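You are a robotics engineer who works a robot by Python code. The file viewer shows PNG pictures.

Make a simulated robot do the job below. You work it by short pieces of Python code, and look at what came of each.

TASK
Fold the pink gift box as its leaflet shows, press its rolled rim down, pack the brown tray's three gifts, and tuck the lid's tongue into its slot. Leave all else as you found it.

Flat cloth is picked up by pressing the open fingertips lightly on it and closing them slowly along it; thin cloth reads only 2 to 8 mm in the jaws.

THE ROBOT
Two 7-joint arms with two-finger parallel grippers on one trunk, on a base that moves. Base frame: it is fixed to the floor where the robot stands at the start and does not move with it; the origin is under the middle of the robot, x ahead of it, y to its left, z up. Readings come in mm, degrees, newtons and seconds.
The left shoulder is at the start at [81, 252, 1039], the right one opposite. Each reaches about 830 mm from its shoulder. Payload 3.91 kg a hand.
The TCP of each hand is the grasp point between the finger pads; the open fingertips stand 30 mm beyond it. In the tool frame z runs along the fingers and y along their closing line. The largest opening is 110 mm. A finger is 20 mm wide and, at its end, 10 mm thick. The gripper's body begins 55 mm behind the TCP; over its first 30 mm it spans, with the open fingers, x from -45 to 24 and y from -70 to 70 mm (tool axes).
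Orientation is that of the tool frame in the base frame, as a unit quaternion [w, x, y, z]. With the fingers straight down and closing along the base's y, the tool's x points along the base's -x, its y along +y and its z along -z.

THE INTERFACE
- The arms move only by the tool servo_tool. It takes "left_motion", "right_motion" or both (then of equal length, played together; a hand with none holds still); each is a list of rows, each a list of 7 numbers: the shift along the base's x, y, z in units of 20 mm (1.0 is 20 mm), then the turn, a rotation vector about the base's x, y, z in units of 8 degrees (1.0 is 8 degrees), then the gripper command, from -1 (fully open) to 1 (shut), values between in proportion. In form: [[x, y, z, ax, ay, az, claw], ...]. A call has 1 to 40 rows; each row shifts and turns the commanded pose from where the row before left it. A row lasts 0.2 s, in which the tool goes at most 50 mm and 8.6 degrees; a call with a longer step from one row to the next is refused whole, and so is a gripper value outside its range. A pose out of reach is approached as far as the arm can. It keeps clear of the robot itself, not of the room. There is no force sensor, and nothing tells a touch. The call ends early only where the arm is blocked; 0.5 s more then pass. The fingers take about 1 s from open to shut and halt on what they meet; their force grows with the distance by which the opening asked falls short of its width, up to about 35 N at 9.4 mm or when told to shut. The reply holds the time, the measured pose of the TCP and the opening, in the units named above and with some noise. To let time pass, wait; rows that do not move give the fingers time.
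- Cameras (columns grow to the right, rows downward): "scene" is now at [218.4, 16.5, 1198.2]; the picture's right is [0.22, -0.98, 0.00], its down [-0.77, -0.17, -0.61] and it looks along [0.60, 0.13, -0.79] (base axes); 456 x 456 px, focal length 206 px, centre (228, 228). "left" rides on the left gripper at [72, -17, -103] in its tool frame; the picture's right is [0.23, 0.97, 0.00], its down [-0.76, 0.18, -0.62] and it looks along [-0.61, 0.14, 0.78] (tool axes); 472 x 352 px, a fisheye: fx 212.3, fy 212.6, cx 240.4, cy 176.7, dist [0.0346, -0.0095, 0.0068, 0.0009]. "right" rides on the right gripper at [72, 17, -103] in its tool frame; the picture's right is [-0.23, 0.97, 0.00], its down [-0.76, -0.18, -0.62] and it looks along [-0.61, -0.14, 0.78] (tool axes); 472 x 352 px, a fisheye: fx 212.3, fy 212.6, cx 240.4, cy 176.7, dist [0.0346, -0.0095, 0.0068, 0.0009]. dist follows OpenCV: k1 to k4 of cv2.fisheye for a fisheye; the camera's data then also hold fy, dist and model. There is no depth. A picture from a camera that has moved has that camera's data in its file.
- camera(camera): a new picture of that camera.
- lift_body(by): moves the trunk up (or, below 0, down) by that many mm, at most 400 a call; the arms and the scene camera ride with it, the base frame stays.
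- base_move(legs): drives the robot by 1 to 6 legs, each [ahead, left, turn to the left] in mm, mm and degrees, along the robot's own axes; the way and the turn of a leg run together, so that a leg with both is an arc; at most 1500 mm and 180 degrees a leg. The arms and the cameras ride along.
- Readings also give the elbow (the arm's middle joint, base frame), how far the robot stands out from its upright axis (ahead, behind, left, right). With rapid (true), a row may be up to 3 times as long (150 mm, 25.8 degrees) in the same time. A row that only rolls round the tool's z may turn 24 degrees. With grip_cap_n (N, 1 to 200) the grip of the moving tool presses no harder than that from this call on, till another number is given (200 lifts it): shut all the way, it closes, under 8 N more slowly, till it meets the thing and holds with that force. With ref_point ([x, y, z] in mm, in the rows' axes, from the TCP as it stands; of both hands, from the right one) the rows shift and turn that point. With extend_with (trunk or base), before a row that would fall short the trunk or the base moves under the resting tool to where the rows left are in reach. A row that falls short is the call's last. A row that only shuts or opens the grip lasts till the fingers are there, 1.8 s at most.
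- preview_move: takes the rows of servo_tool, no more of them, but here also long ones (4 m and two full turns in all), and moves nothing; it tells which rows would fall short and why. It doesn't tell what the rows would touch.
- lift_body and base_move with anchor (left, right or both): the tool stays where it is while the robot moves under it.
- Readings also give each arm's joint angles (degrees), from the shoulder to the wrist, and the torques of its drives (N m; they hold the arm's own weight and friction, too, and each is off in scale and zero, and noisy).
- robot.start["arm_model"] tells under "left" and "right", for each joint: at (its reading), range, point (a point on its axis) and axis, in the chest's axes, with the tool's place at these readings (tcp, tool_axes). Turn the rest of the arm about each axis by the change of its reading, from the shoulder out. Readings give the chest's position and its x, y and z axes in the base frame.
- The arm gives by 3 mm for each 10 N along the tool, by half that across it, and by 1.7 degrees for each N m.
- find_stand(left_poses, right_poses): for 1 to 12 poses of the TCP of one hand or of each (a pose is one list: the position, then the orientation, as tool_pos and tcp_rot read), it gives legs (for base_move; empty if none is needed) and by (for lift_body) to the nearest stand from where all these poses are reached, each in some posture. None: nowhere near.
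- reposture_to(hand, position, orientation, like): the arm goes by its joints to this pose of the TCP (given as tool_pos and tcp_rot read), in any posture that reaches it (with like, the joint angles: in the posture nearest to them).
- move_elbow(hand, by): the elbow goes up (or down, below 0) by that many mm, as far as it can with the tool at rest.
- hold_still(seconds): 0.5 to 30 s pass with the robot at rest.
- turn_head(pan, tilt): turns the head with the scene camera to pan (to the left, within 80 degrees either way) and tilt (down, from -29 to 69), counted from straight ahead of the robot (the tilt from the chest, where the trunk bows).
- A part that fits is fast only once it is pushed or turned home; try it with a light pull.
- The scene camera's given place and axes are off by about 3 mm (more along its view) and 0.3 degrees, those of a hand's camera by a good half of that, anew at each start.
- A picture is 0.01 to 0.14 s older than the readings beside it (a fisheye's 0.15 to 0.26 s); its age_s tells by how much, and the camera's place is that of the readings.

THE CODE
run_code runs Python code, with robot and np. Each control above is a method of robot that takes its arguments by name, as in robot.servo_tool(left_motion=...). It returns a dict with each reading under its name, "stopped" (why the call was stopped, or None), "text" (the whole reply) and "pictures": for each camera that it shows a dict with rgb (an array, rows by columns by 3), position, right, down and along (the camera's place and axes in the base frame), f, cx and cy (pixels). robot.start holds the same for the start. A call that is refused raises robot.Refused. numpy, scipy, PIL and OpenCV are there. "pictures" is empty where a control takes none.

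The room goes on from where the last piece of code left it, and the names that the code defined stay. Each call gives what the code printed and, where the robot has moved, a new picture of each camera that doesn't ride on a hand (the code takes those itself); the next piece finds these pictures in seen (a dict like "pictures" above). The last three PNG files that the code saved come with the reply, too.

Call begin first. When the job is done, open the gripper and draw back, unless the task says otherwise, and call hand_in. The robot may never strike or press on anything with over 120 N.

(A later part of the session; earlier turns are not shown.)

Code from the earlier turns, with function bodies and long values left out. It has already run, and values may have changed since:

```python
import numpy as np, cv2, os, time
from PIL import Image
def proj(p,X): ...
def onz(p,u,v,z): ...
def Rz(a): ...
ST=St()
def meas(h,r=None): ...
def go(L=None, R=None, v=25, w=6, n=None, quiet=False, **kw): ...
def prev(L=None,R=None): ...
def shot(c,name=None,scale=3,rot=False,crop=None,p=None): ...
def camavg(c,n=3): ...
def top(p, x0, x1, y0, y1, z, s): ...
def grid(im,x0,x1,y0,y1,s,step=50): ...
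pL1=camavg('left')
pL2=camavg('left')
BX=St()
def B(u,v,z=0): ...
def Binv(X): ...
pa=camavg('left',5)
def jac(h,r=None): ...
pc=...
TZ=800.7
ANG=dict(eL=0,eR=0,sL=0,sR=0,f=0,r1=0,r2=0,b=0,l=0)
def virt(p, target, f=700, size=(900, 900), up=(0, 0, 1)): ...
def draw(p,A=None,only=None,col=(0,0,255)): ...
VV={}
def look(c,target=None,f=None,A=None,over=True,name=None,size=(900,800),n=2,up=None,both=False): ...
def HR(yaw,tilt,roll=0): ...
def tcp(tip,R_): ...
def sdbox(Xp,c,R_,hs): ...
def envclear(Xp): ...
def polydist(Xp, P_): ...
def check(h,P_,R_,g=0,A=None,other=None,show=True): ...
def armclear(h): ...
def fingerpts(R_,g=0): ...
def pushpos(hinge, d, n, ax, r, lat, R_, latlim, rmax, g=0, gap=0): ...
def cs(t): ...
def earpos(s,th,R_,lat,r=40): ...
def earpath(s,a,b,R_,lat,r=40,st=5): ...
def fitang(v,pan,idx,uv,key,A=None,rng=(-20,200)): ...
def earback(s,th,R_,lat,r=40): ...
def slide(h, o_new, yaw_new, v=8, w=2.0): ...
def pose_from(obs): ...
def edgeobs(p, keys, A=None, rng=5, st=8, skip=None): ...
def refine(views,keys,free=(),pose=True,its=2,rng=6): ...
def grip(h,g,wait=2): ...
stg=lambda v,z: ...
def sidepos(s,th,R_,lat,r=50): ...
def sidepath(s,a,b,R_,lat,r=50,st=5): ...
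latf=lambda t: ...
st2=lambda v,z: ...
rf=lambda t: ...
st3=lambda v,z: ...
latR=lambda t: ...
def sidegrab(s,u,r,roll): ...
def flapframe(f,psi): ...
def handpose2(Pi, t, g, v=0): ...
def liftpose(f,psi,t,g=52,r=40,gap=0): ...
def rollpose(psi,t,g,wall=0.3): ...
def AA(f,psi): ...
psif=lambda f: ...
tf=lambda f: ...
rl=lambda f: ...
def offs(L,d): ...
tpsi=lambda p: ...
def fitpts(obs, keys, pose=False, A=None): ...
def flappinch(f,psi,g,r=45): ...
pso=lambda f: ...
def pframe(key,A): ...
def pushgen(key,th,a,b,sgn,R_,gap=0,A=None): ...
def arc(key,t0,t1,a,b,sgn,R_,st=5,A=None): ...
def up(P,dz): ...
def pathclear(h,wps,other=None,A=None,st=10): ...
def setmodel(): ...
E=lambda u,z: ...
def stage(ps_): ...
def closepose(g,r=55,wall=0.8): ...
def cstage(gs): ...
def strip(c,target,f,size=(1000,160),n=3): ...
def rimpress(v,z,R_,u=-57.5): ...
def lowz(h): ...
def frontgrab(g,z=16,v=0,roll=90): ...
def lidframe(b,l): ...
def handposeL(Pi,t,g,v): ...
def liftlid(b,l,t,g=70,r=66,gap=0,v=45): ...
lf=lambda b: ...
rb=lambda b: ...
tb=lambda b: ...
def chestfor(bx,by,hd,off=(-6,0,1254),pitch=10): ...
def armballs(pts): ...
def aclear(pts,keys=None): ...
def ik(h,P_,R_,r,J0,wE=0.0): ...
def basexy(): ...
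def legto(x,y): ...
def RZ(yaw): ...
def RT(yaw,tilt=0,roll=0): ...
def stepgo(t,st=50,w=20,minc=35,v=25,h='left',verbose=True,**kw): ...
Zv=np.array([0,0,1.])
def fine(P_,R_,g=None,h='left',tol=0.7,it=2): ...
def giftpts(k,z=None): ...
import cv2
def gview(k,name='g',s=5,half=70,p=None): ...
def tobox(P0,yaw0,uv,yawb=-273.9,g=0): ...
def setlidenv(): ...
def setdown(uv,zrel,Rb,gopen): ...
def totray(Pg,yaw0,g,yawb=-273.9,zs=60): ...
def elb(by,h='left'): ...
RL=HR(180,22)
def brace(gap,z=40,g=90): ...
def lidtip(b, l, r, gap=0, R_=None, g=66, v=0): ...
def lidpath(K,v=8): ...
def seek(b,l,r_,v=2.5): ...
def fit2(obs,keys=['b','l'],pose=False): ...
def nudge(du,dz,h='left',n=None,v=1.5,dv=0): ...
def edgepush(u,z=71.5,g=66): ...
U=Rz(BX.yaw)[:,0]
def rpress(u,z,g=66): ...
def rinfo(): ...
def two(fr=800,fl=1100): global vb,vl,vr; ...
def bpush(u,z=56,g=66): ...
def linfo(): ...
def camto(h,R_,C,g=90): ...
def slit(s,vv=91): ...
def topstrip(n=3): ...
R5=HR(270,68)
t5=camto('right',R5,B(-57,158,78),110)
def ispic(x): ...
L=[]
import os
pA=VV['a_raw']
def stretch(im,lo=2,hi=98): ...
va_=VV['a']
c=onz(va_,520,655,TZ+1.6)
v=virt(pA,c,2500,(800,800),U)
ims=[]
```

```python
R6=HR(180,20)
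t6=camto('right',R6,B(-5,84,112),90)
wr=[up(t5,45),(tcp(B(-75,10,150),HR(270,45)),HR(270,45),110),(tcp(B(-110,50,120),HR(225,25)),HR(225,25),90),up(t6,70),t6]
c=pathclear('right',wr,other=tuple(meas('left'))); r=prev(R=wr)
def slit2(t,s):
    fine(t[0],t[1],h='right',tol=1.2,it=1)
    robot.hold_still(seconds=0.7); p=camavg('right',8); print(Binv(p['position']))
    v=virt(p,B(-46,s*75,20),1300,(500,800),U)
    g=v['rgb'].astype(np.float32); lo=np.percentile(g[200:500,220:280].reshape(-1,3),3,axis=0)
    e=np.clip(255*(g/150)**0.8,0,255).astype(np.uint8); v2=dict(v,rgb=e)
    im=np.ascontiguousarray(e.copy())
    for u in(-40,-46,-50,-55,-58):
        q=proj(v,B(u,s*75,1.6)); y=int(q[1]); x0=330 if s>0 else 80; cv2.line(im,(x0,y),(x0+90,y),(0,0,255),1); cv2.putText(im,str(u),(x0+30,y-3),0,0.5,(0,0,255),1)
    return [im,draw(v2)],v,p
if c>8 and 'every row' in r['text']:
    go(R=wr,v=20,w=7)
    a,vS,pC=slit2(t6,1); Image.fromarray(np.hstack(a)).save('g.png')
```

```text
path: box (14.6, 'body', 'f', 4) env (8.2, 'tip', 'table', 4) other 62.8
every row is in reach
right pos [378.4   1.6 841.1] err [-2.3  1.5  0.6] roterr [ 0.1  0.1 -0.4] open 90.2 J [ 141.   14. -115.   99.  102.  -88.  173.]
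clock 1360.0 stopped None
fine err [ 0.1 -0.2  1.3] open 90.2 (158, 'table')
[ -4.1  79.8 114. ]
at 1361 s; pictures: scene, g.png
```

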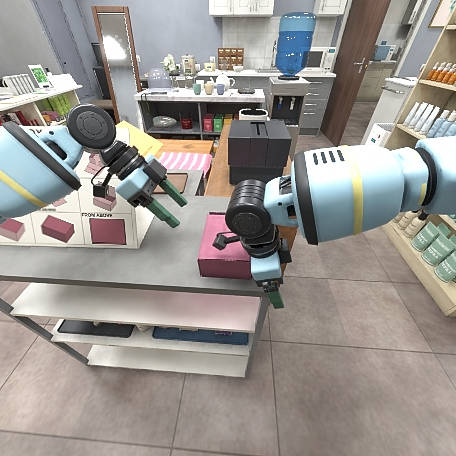

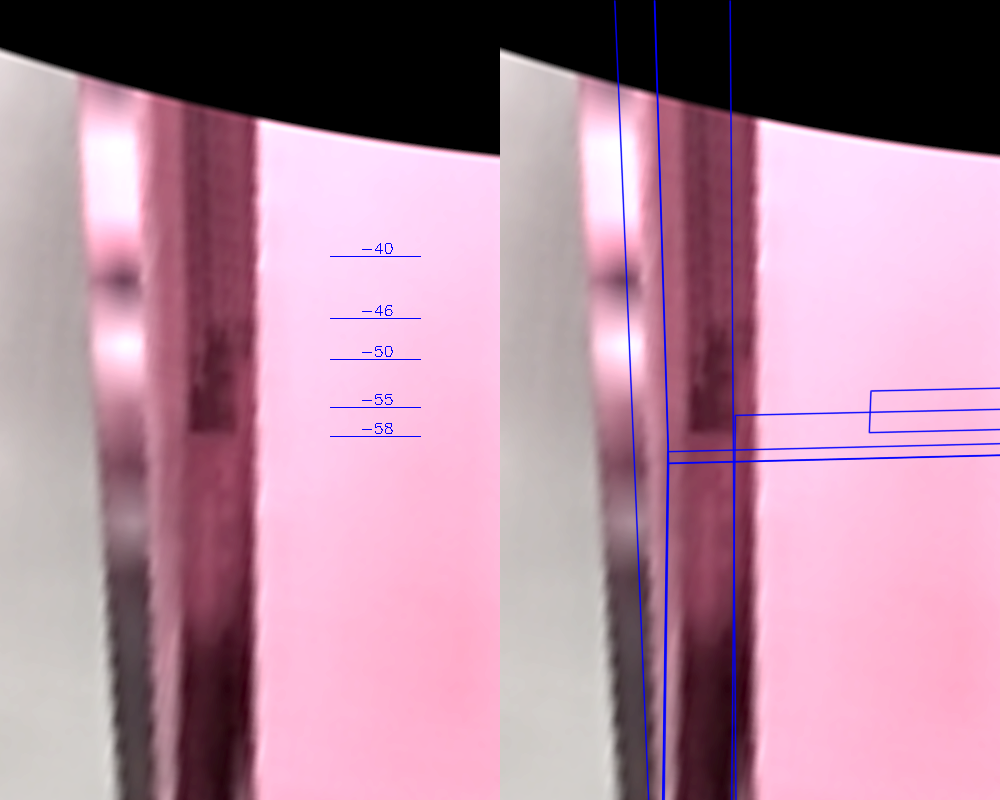

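```python
t7=camto('right',R6,B(-5,90,113),90)
go(R=t7,v=3,quiet=True)
a,vS,pC=slit2(t7,1)
v=virt(pC,B(-52,73,1.6),3000,(700,800),U); g=v['rgb'].astype(np.float32)
e=np.clip((g-np.array([35,5,15]))*np.array([3.2,5,4.5]),0,255).astype(np.uint8); e=np.ascontiguousarray(e)
for u in(-46,-50,-55,-58):
    q=proj(v,B(u,73,1.6)); y=int(q[1]); cv2.line(e,(600,y),(700,y),(0,0,255),1); cv2.putText(e,str(u),(630,y-3),0,0.6,(0,0,255),1)
Image.fromarray(np.hstack(a+[e])).save('g.png')
```

```text
fine err [-1.1 -0.  -1.5] open 90.2 (156, 'table')
[ -3.6  87.5 110.6]
at 1364 s; pictures: scene, g.png
```

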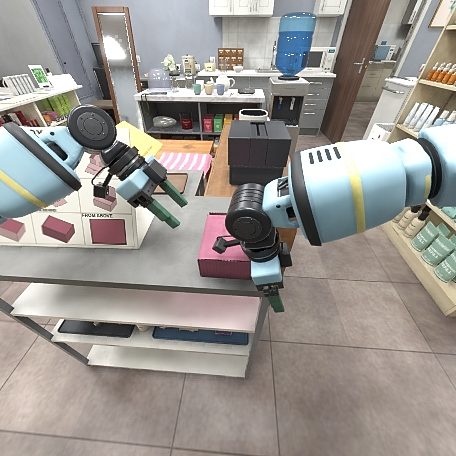

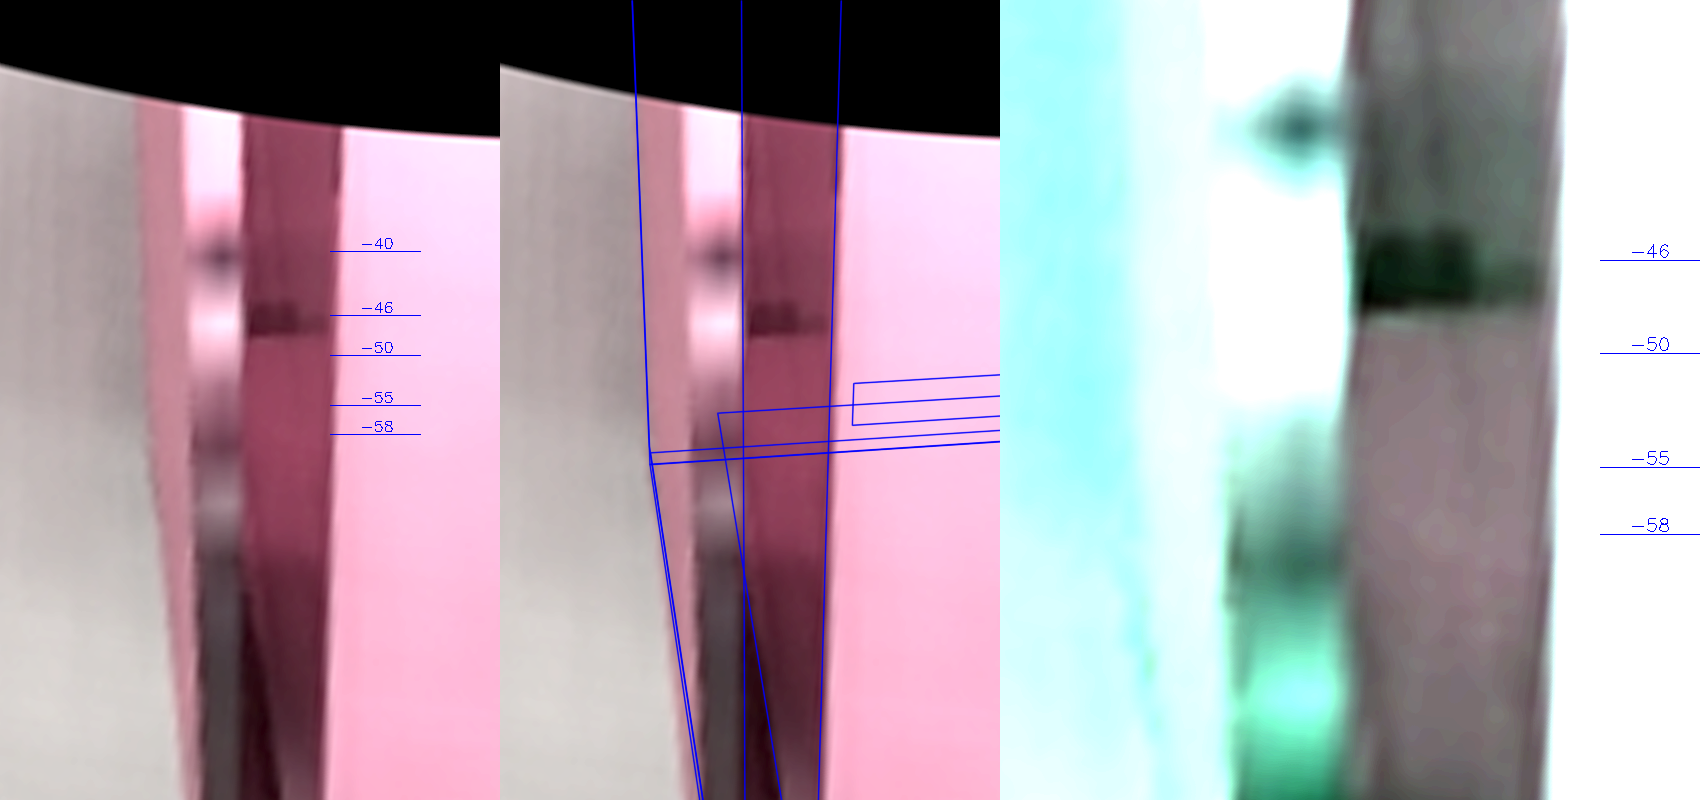

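```python
ims=[]
for q in (pa,pL1,pc,pL2):
    ims.append(np.array(Image.fromarray(q['rgb'][::-1,::-1].copy()).resize((826,616),Image.BICUBIC)))
Image.fromarray(np.vstack([np.hstack(ims[:2]),np.hstack(ims[2:])])).save('f1.png')
```

```text
at 1364 s; pictures: f1.png
```

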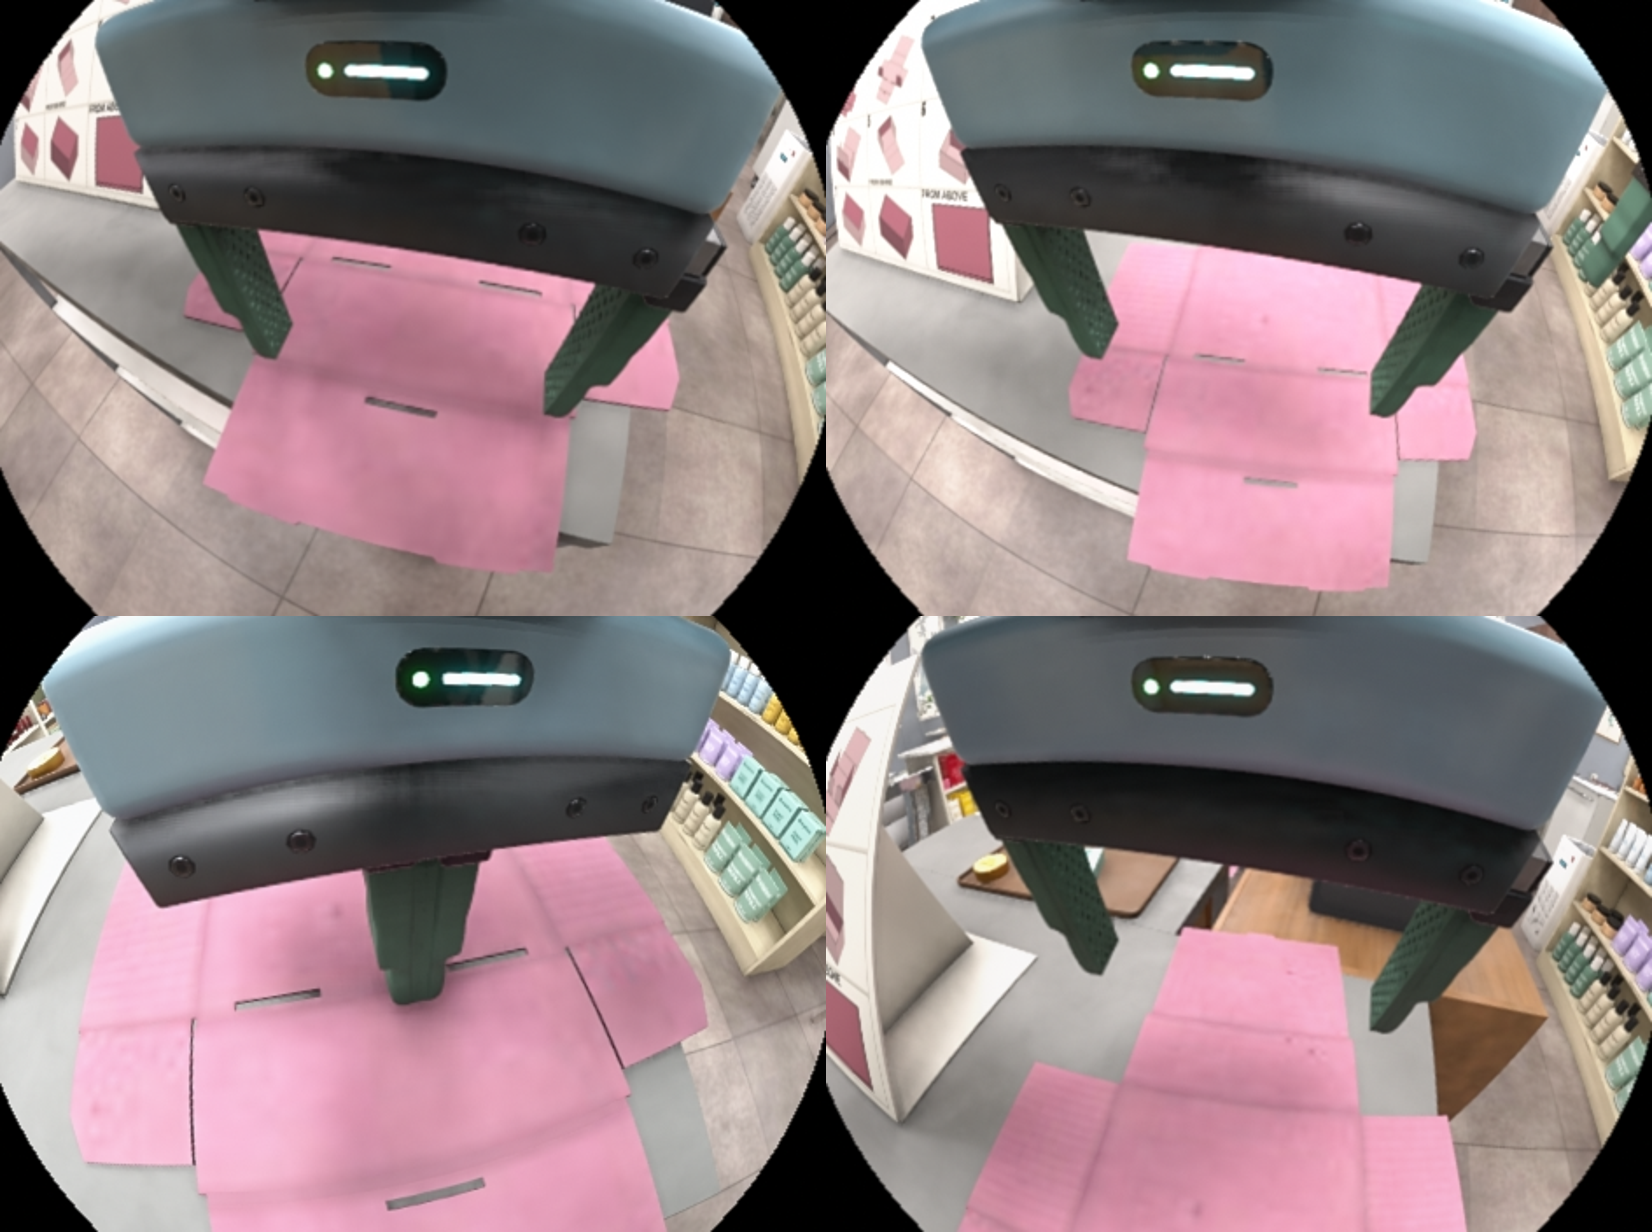

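```python
c=onz(pa,472-430/1.75,352-545/1.75,802.3); print(c)
im=top(pa,c[0]-20,c[0]+90,c[1]-75,c[1]+115,802.3,9)
Image.fromarray(grid(im,c[0]-20,c[0]+90,c[1]-75,c[1]+115,9,10)).save('g.png')
```

```text
[354.1  71.6 802.3]
at 1364 s; pictures: g.png
```

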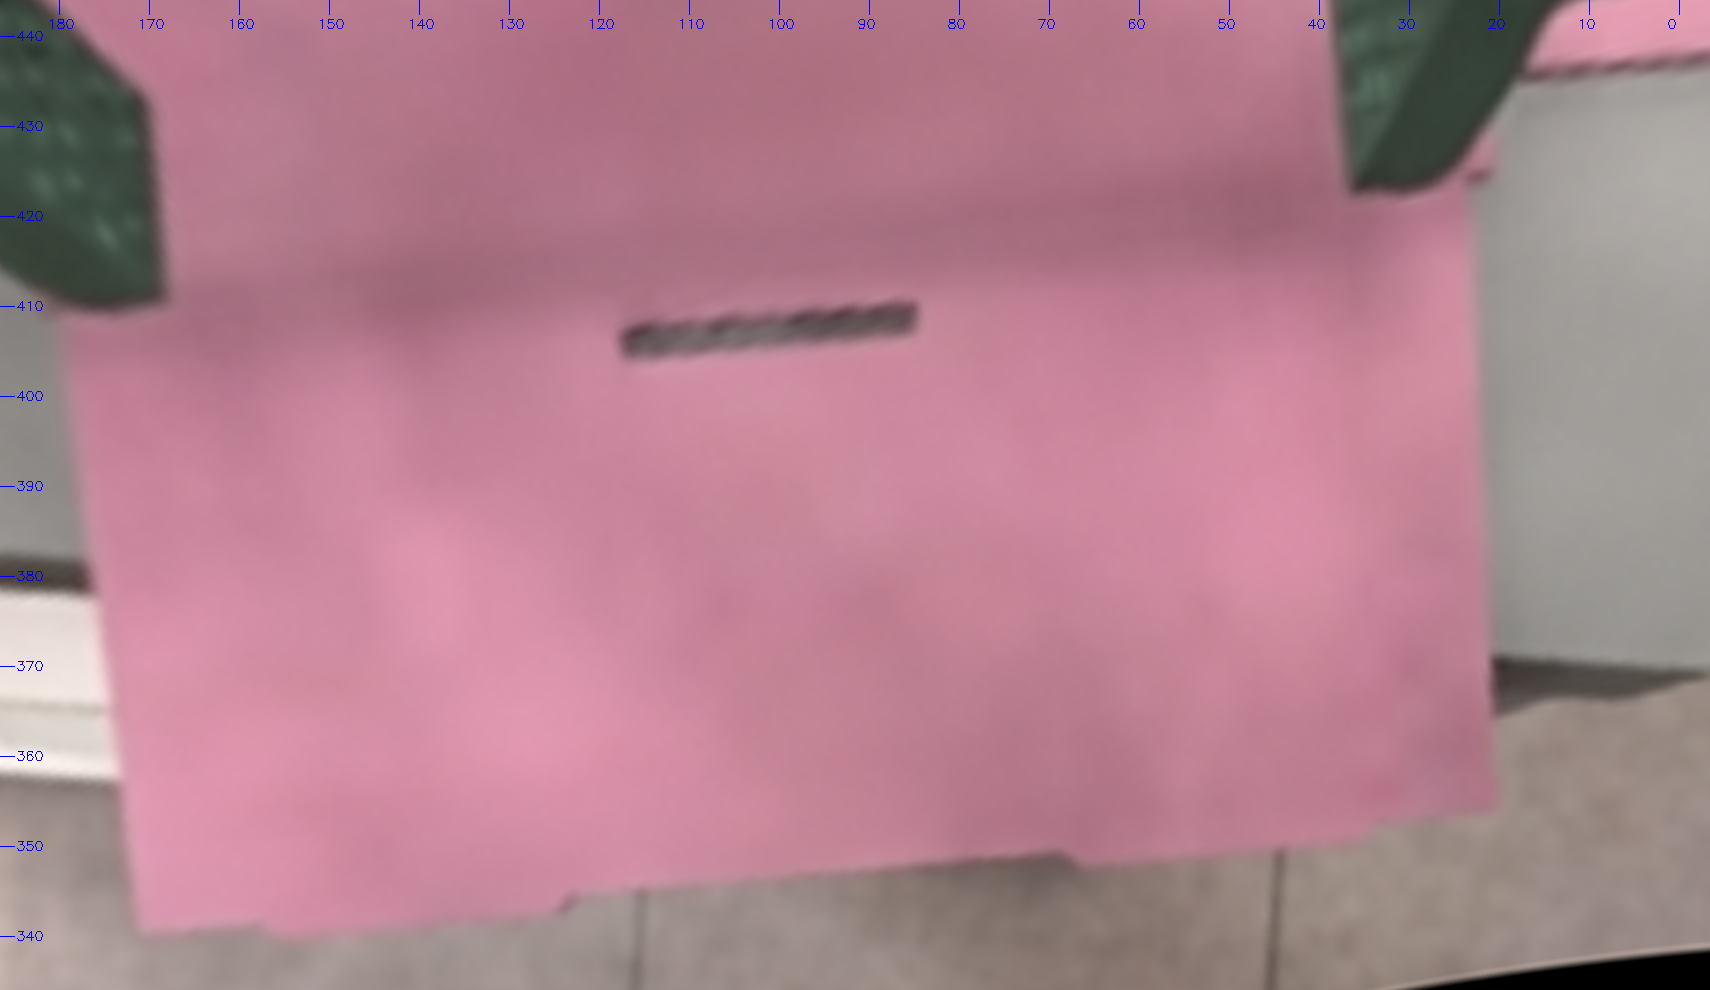

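```python
t5=camto('right',R5,B(-55,158,74),110)
wr=[up(t7,70),(tcp(B(-110,50,120),HR(225,25)),HR(225,25),90),(tcp(B(-75,10,150),HR(270,45)),HR(270,45),110),up(t5,45),t5]
RP=HR(180,15)
def rimtip(z,v=-45,u=-56.5,g=0): return (tcp(B(u,v,z),RP),RP,g)
wl=[(tcp(B(40,-45,130),RP),RP,0),rimtip(110),rimtip(80)]
c=pathclear('right',wr,other=tuple(meas('left')))
c2=pathclear('left',wl,other=t5); check('left',*rimtip(70),other=t5)
r=prev(R=wr); r2=prev(L=wl+[rimtip(50)])
```

```text
path: box (15.9, 'tip', 'l', 4) env (16.0, 'tip', 'table', 0) other 67.3
path: box (10.4, 'tip', 'r2', 2) env (62.9, 'body', 'leaf', 0) other 41.2
tip:table 67.4 [('r1', 0.9), ('r2', 1.0)] | fing:table 96.4 [] | body:table 145.6 [] | cam:leaf 160.7 [] | wrist:table 195.4 [] | other 35.0
every row is in reach
every row is in reach
at 1364 s; pictures: scene
```

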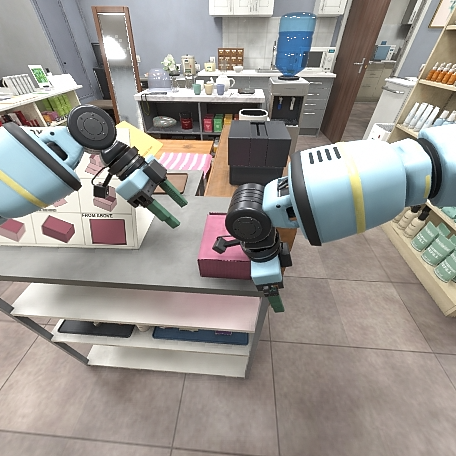

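```python
def rimtip(z,v=-52,u=-56.5,g=0): return (tcp(B(u,v,z),RP),RP,g)
wl=[(tcp(B(40,-45,130),RP),RP,0),rimtip(110),rimtip(78)]
go(R=wr,v=20,w=7,quiet=True); go(L=wl,v=15,w=6,grip_cap_n=200)
def prof(n=4,label=''):
    p=camavg('right',n); v=virt(p,B(-57,80,67),3600,(480,360),(0,0,1))
    g=v['rgb'].astype(np.float32); e=np.ascontiguousarray(np.clip(255*(g/230)**0.6,0,255).astype(np.uint8)); cv2.putText(e,label,(5,345),0,0.7,(255,255,0),2); return e
robot.hold_still(seconds=0.7)
PR=[prof(label='free')]
print(np.round(Binv(meas('left')[0]+30*RP[:,2]),1))
Image.fromarray(PR[0]).save('g.png'); shot('left',rot=True)
```

```text
left pos [536.   51.4 906.9] err [-1.2  2.3 -0.8] roterr [-0.2 -0.1  0.1] open 0.4 J [124.  -3. -78.  44.  92. -88. -46.]
clock 1372.7 stopped None
[-54.3 -50.6  77.2]
at 1373 s; pictures: scene, g.png, left.png
```

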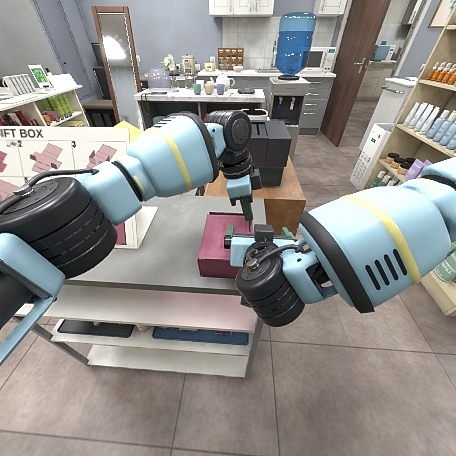

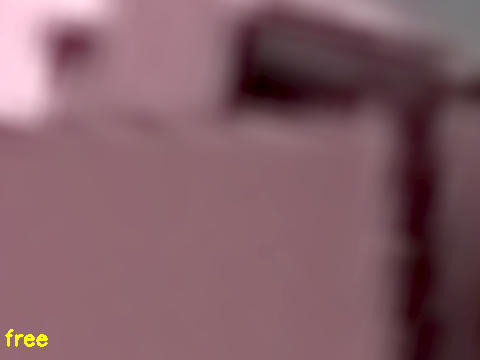

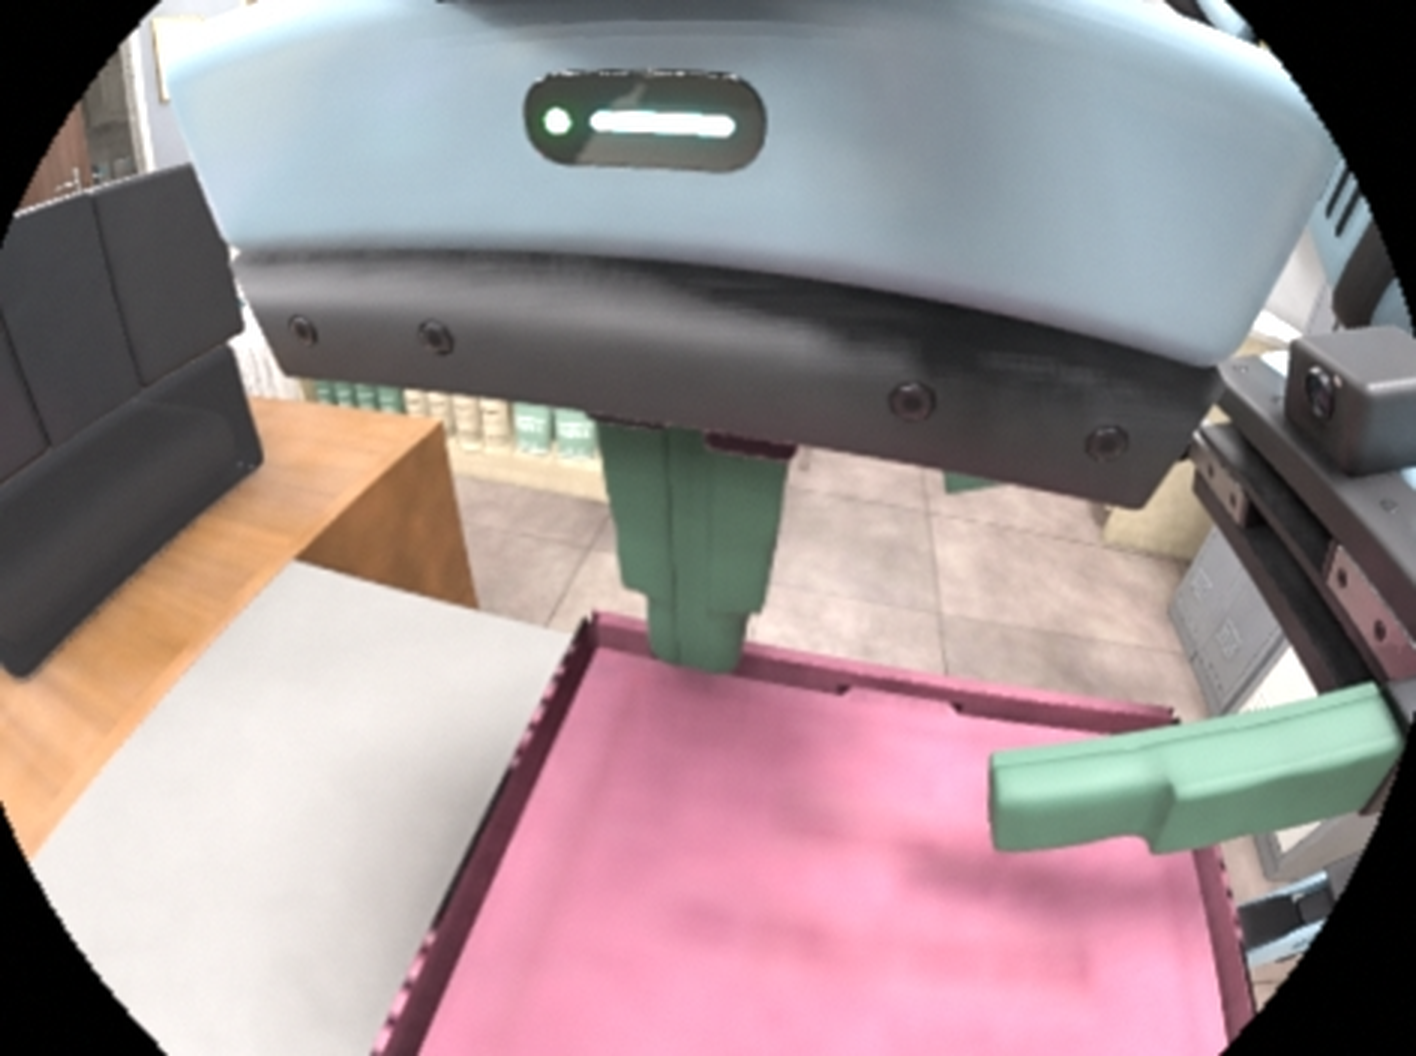

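```python
def prof(n=4,label=''):
    p=camavg('right',n); v=virt(p,B(-58.5,80,69.5),3600,(480,330),(0,0,1))
    g=v['rgb'].astype(np.float32); e=np.ascontiguousarray(np.clip(255*(g/230)**0.6,0,255).astype(np.uint8)); cv2.putText(e,label,(5,315),0,0.7,(255,255,0),2); return e
def tq(h,n=3):
    T=[]
    for i in range(n):
        r=robot.camera(camera='scene'); T.append(r.get(h+'_joint torques',ST.last[h+'_joint torques']))
    return np.mean(T,0)
def force(h,t0):
    Jm=jac(h); d=tq(h)-t0; return np.linalg.lstsq(Jm[:6],d[:6],rcond=None)[0]
def tipL(): P_,R_,g=meas('left'); return np.round(Binv(P_+30*R_[:,2]),1)
offL=ST.cmd['left'][0]-meas('left')[0]
go(L=(rimtip(74)[0]+offL,RP,0),v=3,quiet=True); T0=tq('left'); print(tipL())
PR=[prof(label='free')]
for z in(70,67,64,60,57):
    go(L=(rimtip(z)[0]+offL,RP,0),v=1.5,quiet=True,tol=25); robot.hold_still(seconds=0.5)
    F=Rz(BX.yaw).T@force('left',T0); print(z,tipL(),'F',np.round(F,1)); PR.append(prof(label=f'{z} F={F[2]:.0f}'))
Image.fromarray(np.vstack([np.hstack(PR[:3]),np.hstack(PR[3:6])])).save('g.png')
```

```text
[-57.3 -52.3  74.1]
70 [-57.3 -51.5  70.2] F [ 0.3 -0.3 -0.2]
67 [-57.2 -51.4  69.8] F [-2.2 -2.9 -6.4]
64 [-56.8 -52.5  68.4] F [ -1.5  -2.5 -10.6]
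60 [-57.  -52.5  68.2] F [ -2.3  -2.7 -16.2]
57 [-56.9 -52.6  68.2] F [ -1.7   0.1 -20.5]
at 1380 s; pictures: scene, g.png
```

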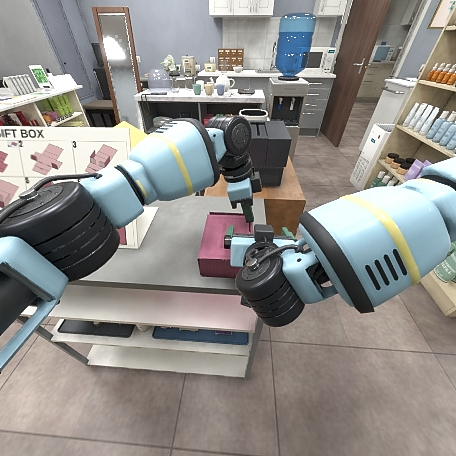

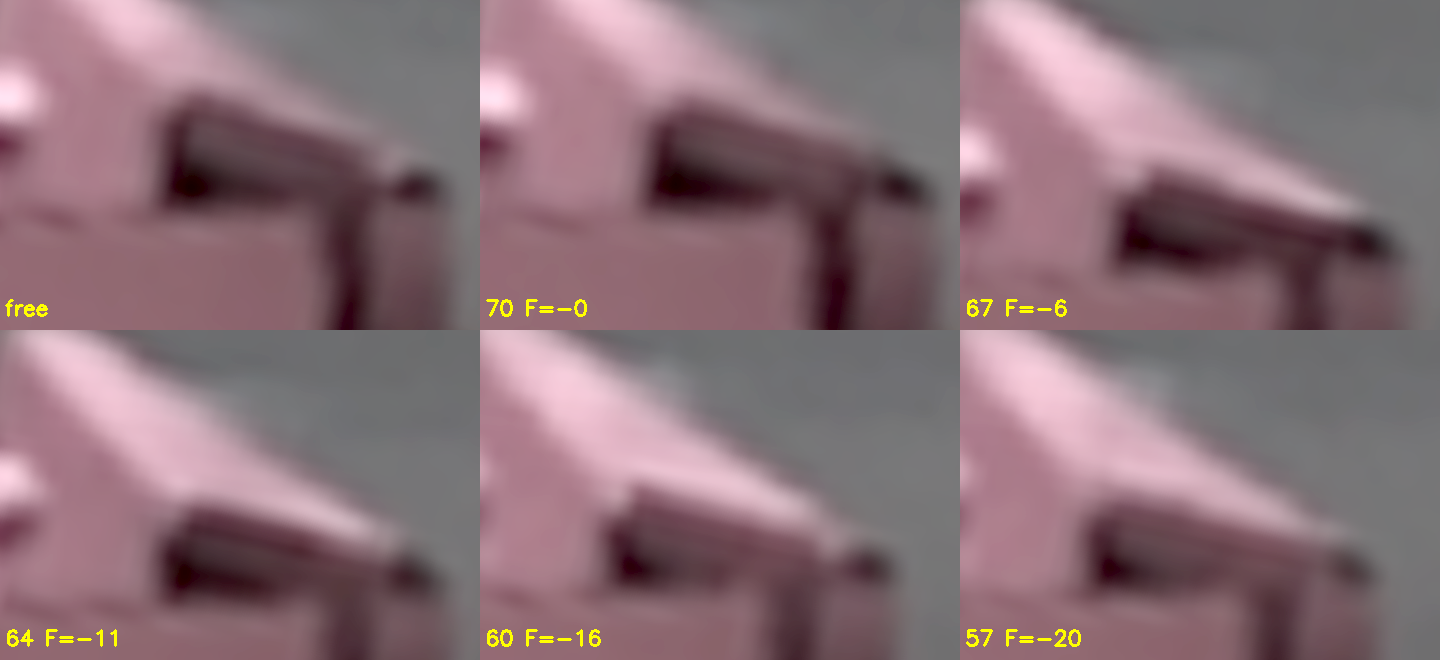

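```python
PR=[prof(label='t0')]
for dt in(8,12):
    robot.hold_still(seconds=dt); PR.append(prof(label=f'+{dt}s'))
print(tipL(),np.round(Rz(BX.yaw).T@force('left',T0),1))
go(L=(rimtip(52)[0]+offL,RP,0),v=1.5,quiet=True,tol=25); robot.hold_still(seconds=10)
F=Rz(BX.yaw).T@force('left',T0); print(tipL(),np.round(F,1)); PR.append(prof(label=f'F={F[2]:.0f}'))
go(L=(rimtip(76)[0]+offL,RP,0),v=2,quiet=True,tol=25); robot.hold_still(seconds=0.7); PR.append(prof(label='released'))
robot.hold_still(seconds=5); PR.append(prof(label='released+5'))
Image.fromarray(np.vstack([np.hstack(PR[:3]),np.hstack(PR[3:6])])).save('g.png')
```

```text
[-56.9 -52.6  68.2] [ -1.7   0.1 -20.5]
[-57.2 -52.5  68.1] [ -1.4   1.2 -28.8]
at 1420 s; pictures: scene, g.png
```

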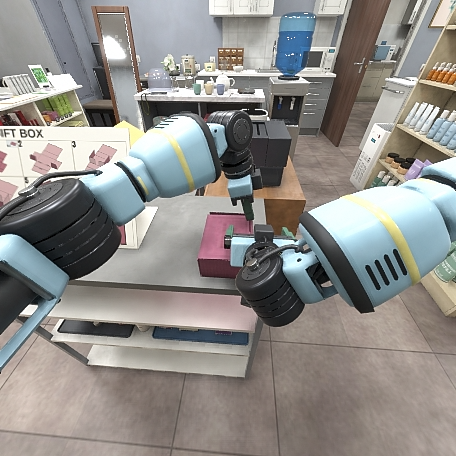

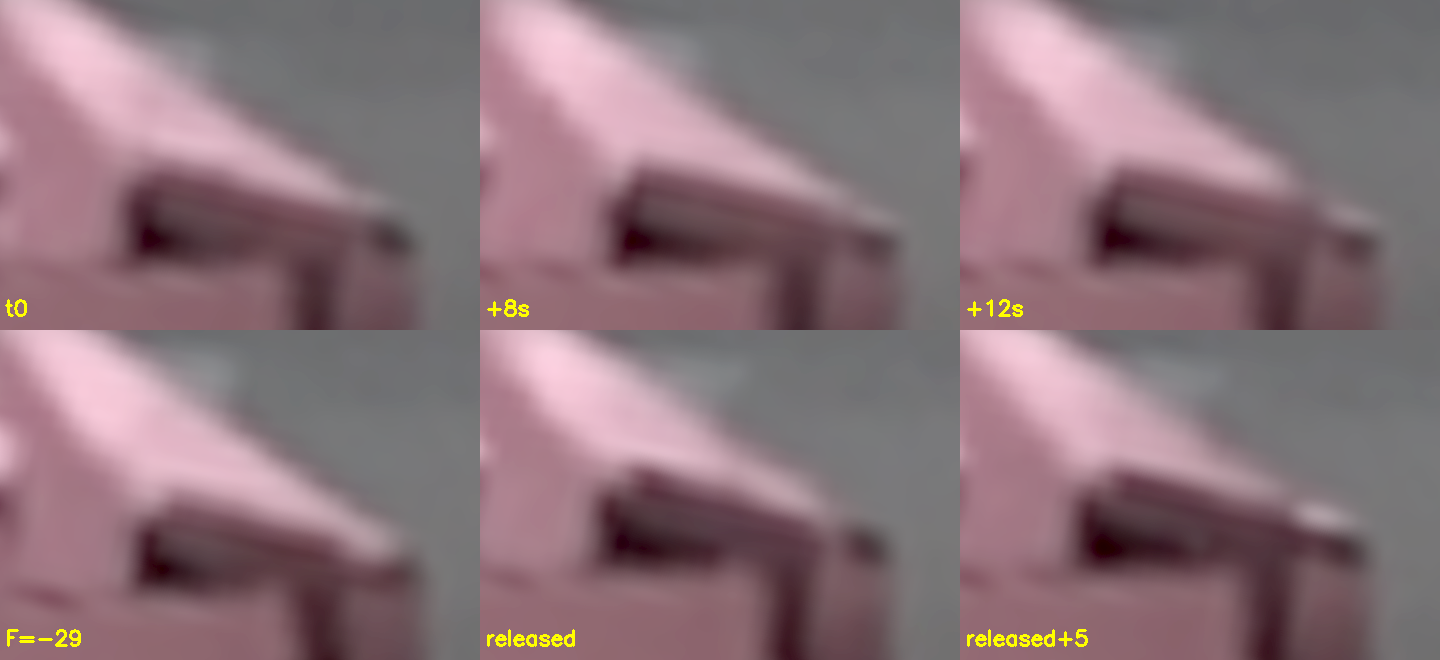

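```python
t8=camto('right',R5,B(-45,235,100),0)
go(R=[up(t5,25),t8],L=[rimtip(100),(tcp(B(20,-10,110),RL),RL,66)],v=20,quiet=True)
def ltip(u,z,v=-5): return (tcp(B(u,v,z),RL),RL,66)
go(L=ltip(31,74),v=8,quiet=True); off=ST.cmd['left'][0]-meas('left')[0]
go(L=(ltip(31,66.0)[0]+off,RL,66),v=2,quiet=True); print(tipL())
go(L=(ST.cmd['left'][0]+8*U,RL,66),n=6,quiet=True); print(tipL())
robot.hold_still(seconds=0.5)
ANG.update(b=84,l=96)
p=camavg('left',2); v=virt(p,B(-56,0,62),2200,(1000,300),(0,0,1)); v2=virt(p,B(30,0,55),600,(1000,500),(0,0,1))
Image.fromarray(np.vstack([v['rgb'],draw(v2)])).save('g.png')
```

```text
[30.6 -5.7 67.3]
[36.7 -6.  67.9]
at 1426 s; pictures: scene, g.png
```

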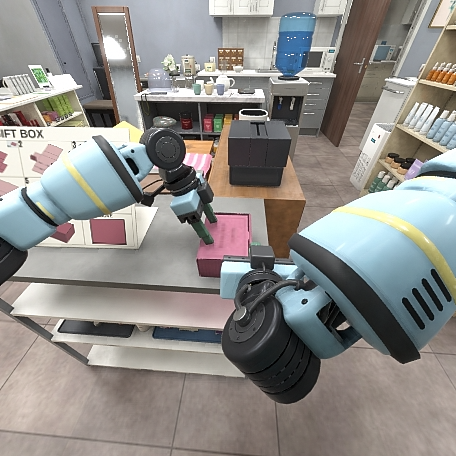

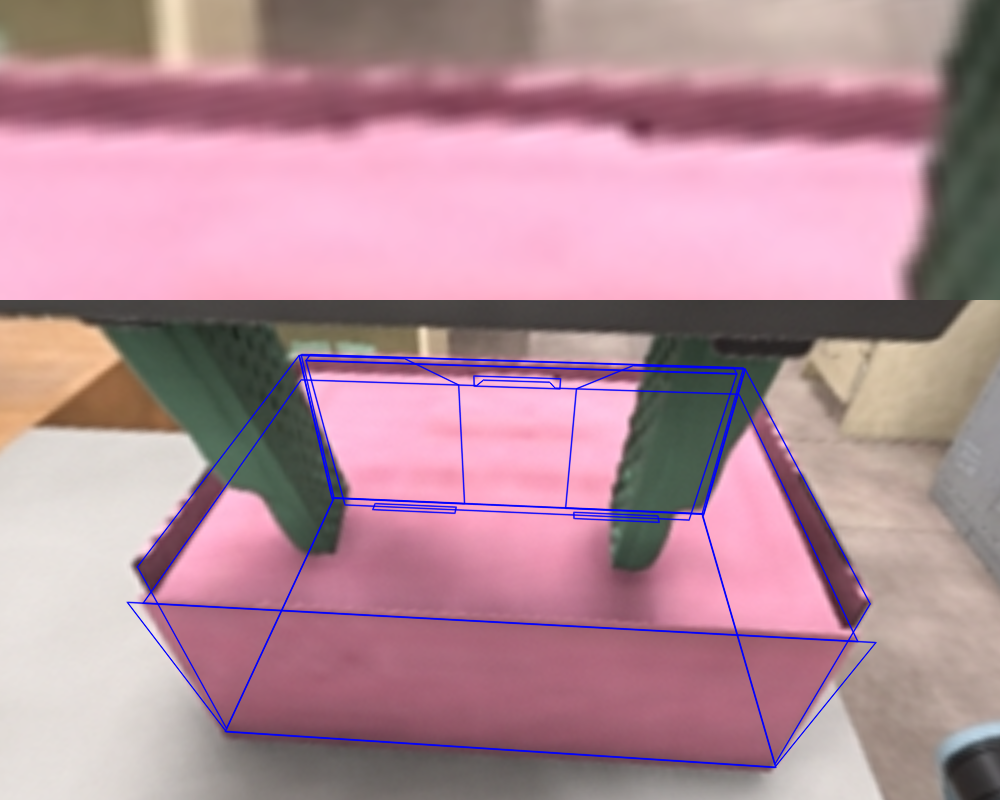

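```python
go(L=(ST.cmd['left'][0]+1*U-1.2*Zv,RL,66),n=2,quiet=True); print(tipL())
go(L=(ST.cmd['left'][0]+5*U,RL,66),n=4,quiet=True); print(tipL())
robot.hold_still(seconds=0.5)
p=camavg('left',2); v=virt(p,B(-56,0,62),2200,(1000,300),(0,0,1)); v2=virt(p,B(30,0,55),600,(1000,500),(0,0,1))
Image.fromarray(np.vstack([v['rgb'],draw(v2)])).save('g.png')
```

```text
[37.5 -5.6 66.9]
[42.8 -5.6 67. ]
at 1428 s; pictures: scene, g.png
```

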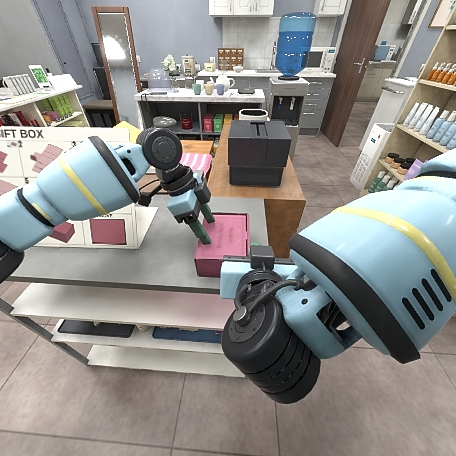

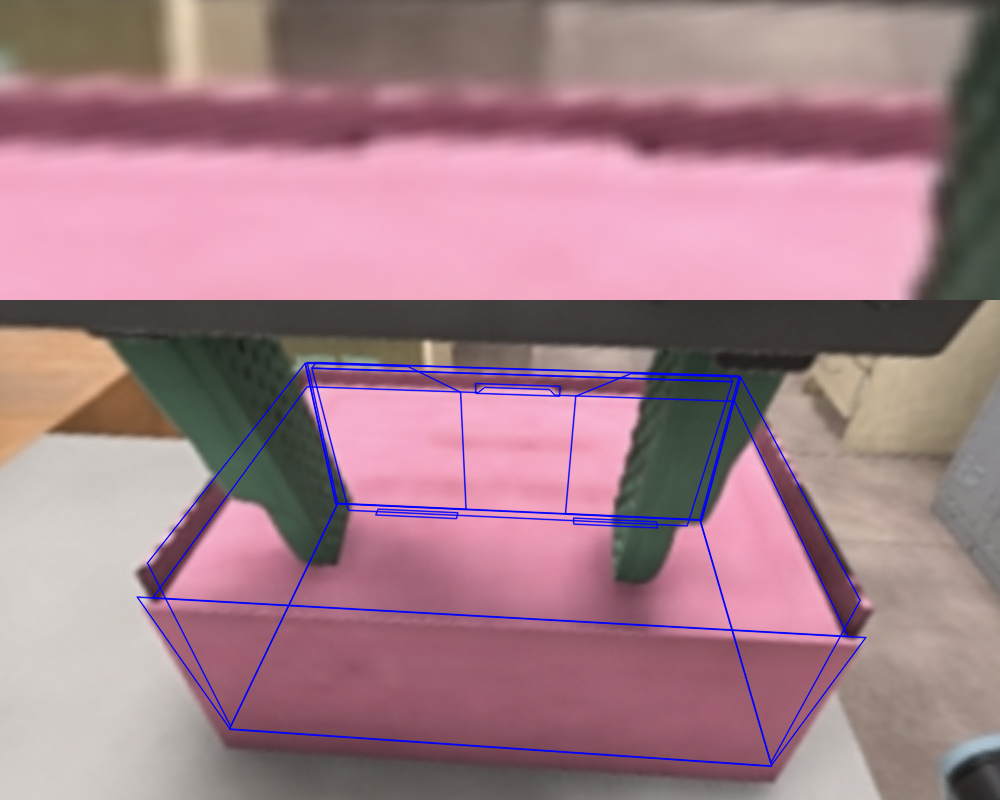

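```python
BX.o=B(6,0,0); ANG.update(b=88,l=92)
vr=look('right',target=B(0,80,50),f=700,both=True,size=(900,600))
v=virt(VV['right_raw'],B(-52,0,66),4000,(900,400),(0,0,1)); Image.fromarray(v['rgb']).save('g.png'); print(tipL())
```

```text
[36.8 -5.6 67. ]
at 1428 s; pictures: right.png, g.png
```

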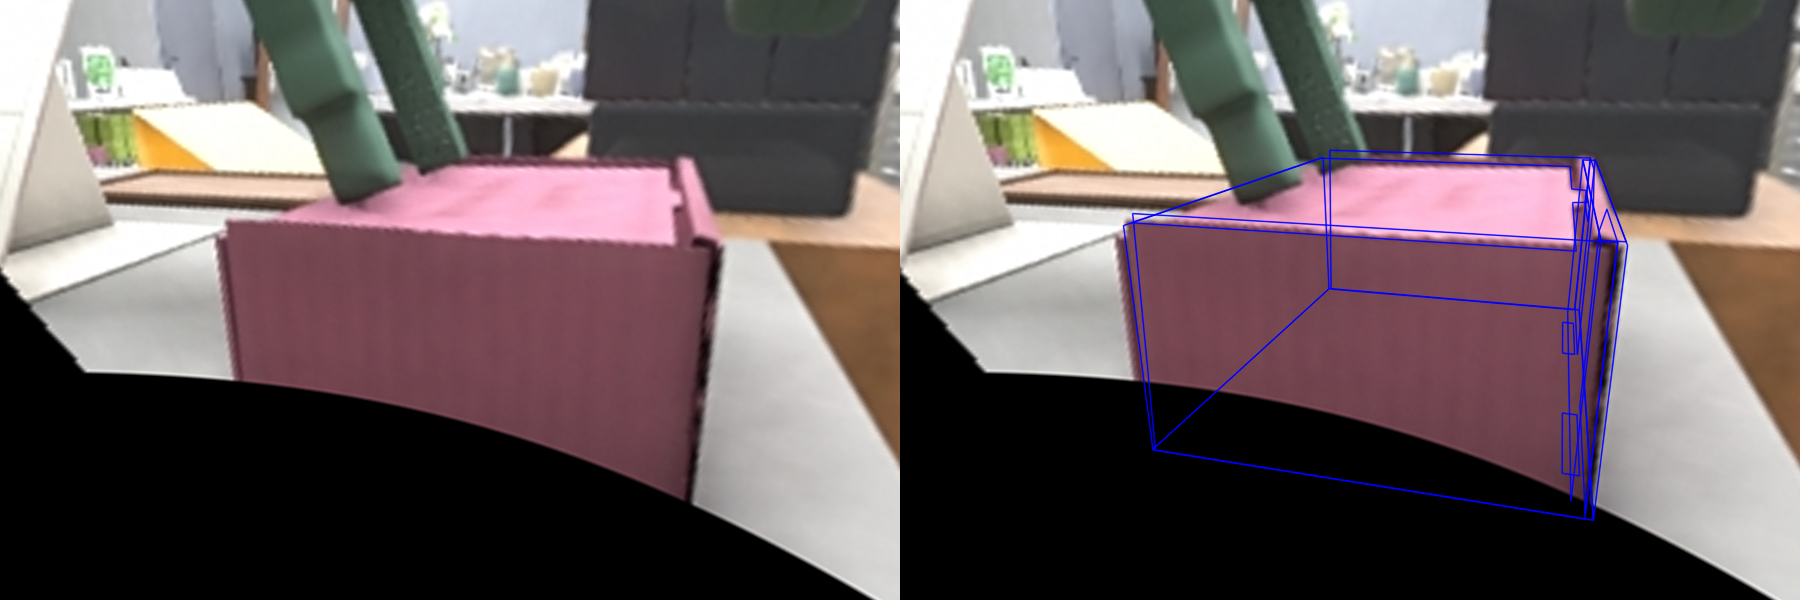

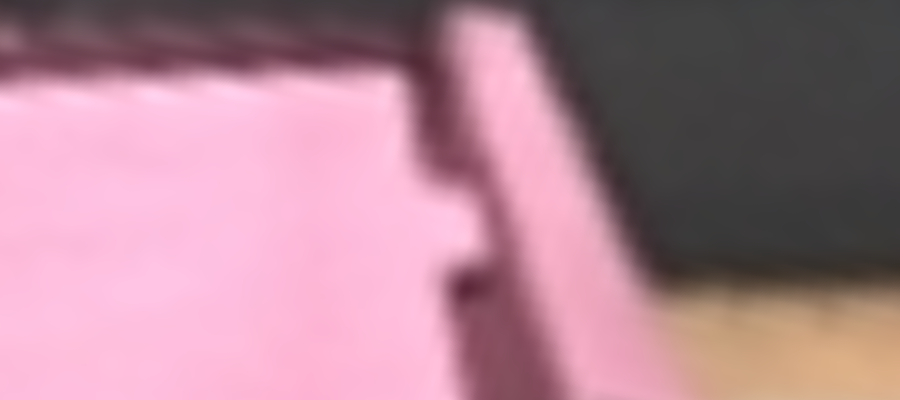

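```python
BX.o=B(1.3,0,0)
R7=HR(270,50)
t=rimpress(55,76,R7,u=-62)
check('right',*rimpress(55,70,R7,u=-62),other=tuple(meas('left')))
wr=[up(t,25),t]; c=pathclear('right',wr,other=tuple(meas('left'))); r=prev(R=wr+[rimpress(55,60,R7,u=-62)])
if c>3 and 'every row' in r['text']:
    go(R=wr,v=15,quiet=True); off=ST.cmd['right'][0]-meas('right')[0]; TR=tq('right'); z0=meas('right')[0][2]
    for z in(71,68,65):
        go(R=(rimpress(55,z,R7,u=-62)[0]+off,R7,0),v=2,quiet=True,tol=15); print(z,round(76+meas('right')[0][2]-z0,1),np.round(Rz(BX.yaw).T@force('right',TR),1))
    go(L=(ST.cmd['left'][0]+6*U,RL,66),n=5,quiet=True); print(tipL())
    robot.hold_still(seconds=0.5); ANG.update(b=84,l=96)
    p=camavg('left',2); v=virt(p,B(-56,0,62),2200,(1000,300),(0,0,1)); v2=virt(p,B(30,0,55),600,(1000,500),(0,0,1))
    Image.fromarray(np.vstack([v['rgb'],draw(v2)])).save('g.png')
```

```text
tip:table 70.0 [('eL', 0.5), ('r1', 0.9)] | fing:table 89.3 [('eL', 19.7), ('sL', 20.1)] | body:table 114.8 [] | cam:table 129.7 [] | wrist:table 155.2 [] | other 52.5
path: box (6.4, 'tip', 'eL', 1) env (76.0, 'tip', 'table', 1) other 52.5
every row is in reach
71 69.4 [ 1.5 -0.9 -0.7]
68 67.7 [ 1.8  0.5 -4.7]
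65 67.3 [ 1.6  0.7 -9.7]
[43.1 -4.9 65.4]
at 1434 s; pictures: scene, g.png
```

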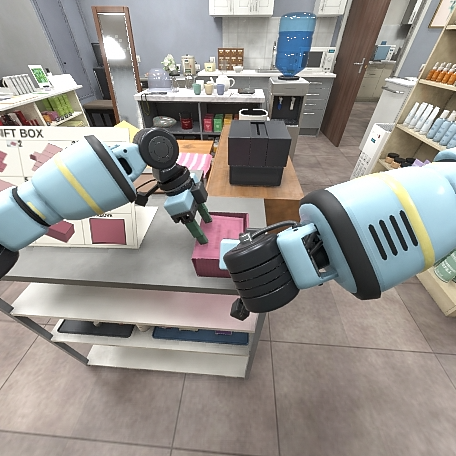

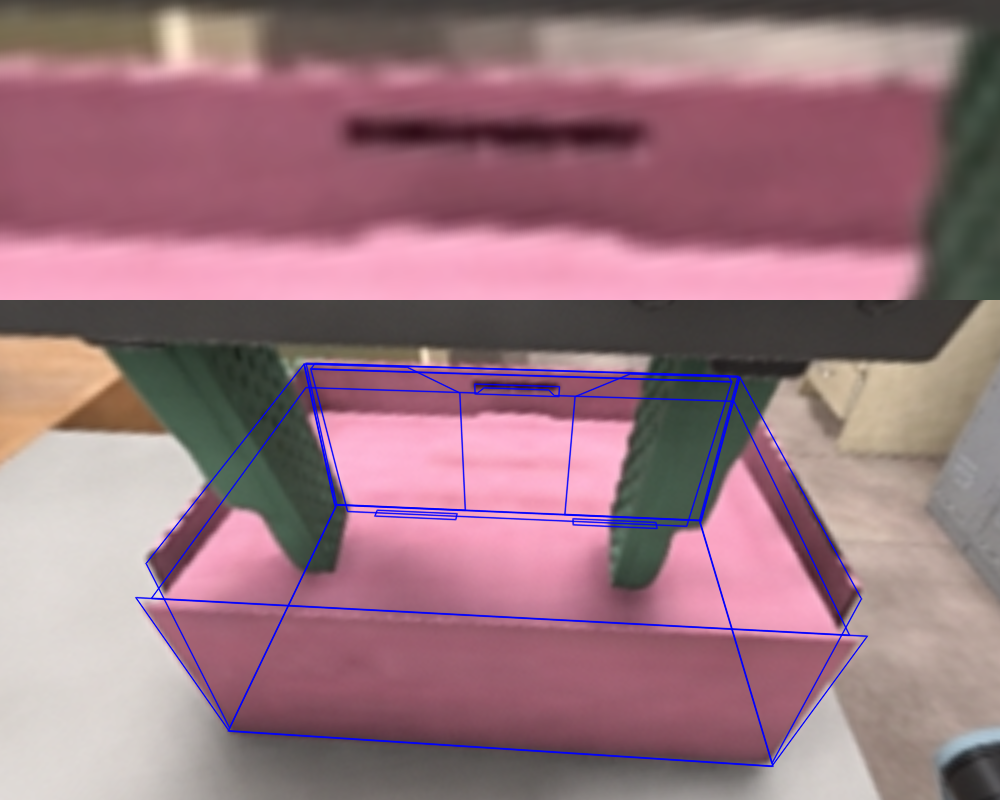

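```python
go(L=(ST.cmd['left'][0]+3*U+7*Zv,RL,66),n=7,quiet=True); print(tipL())
go(L=(ST.cmd['left'][0]+20*U+22*Zv,RL,66),n=6,quiet=True)
go(L=(ST.cmd['left'][0]+30*U+50*Zv,RL,66),n=4,quiet=True)
go(R=(ST.cmd['right'][0]+10*Zv,None,None),v=3,quiet=True)
t8=camto('right',R5,B(-70,215,120),0)
go(R=[(ST.cmd['right'][0]+15*Zv-20*U,None,None),t8],v=15,quiet=True)
robot.hold_still(seconds=0.7); ANG.update(b=73,l=75)
vr=look('right',target=B(0,60,70),f=550,both=True,size=(900,650))
vs=look('scene',target=B(10,0,70),f=1400,both=True,size=(700,700))
```

```text
[46.4 -5.5 71.2]
at 1443 s; pictures: scene, right.png, scene.png
```

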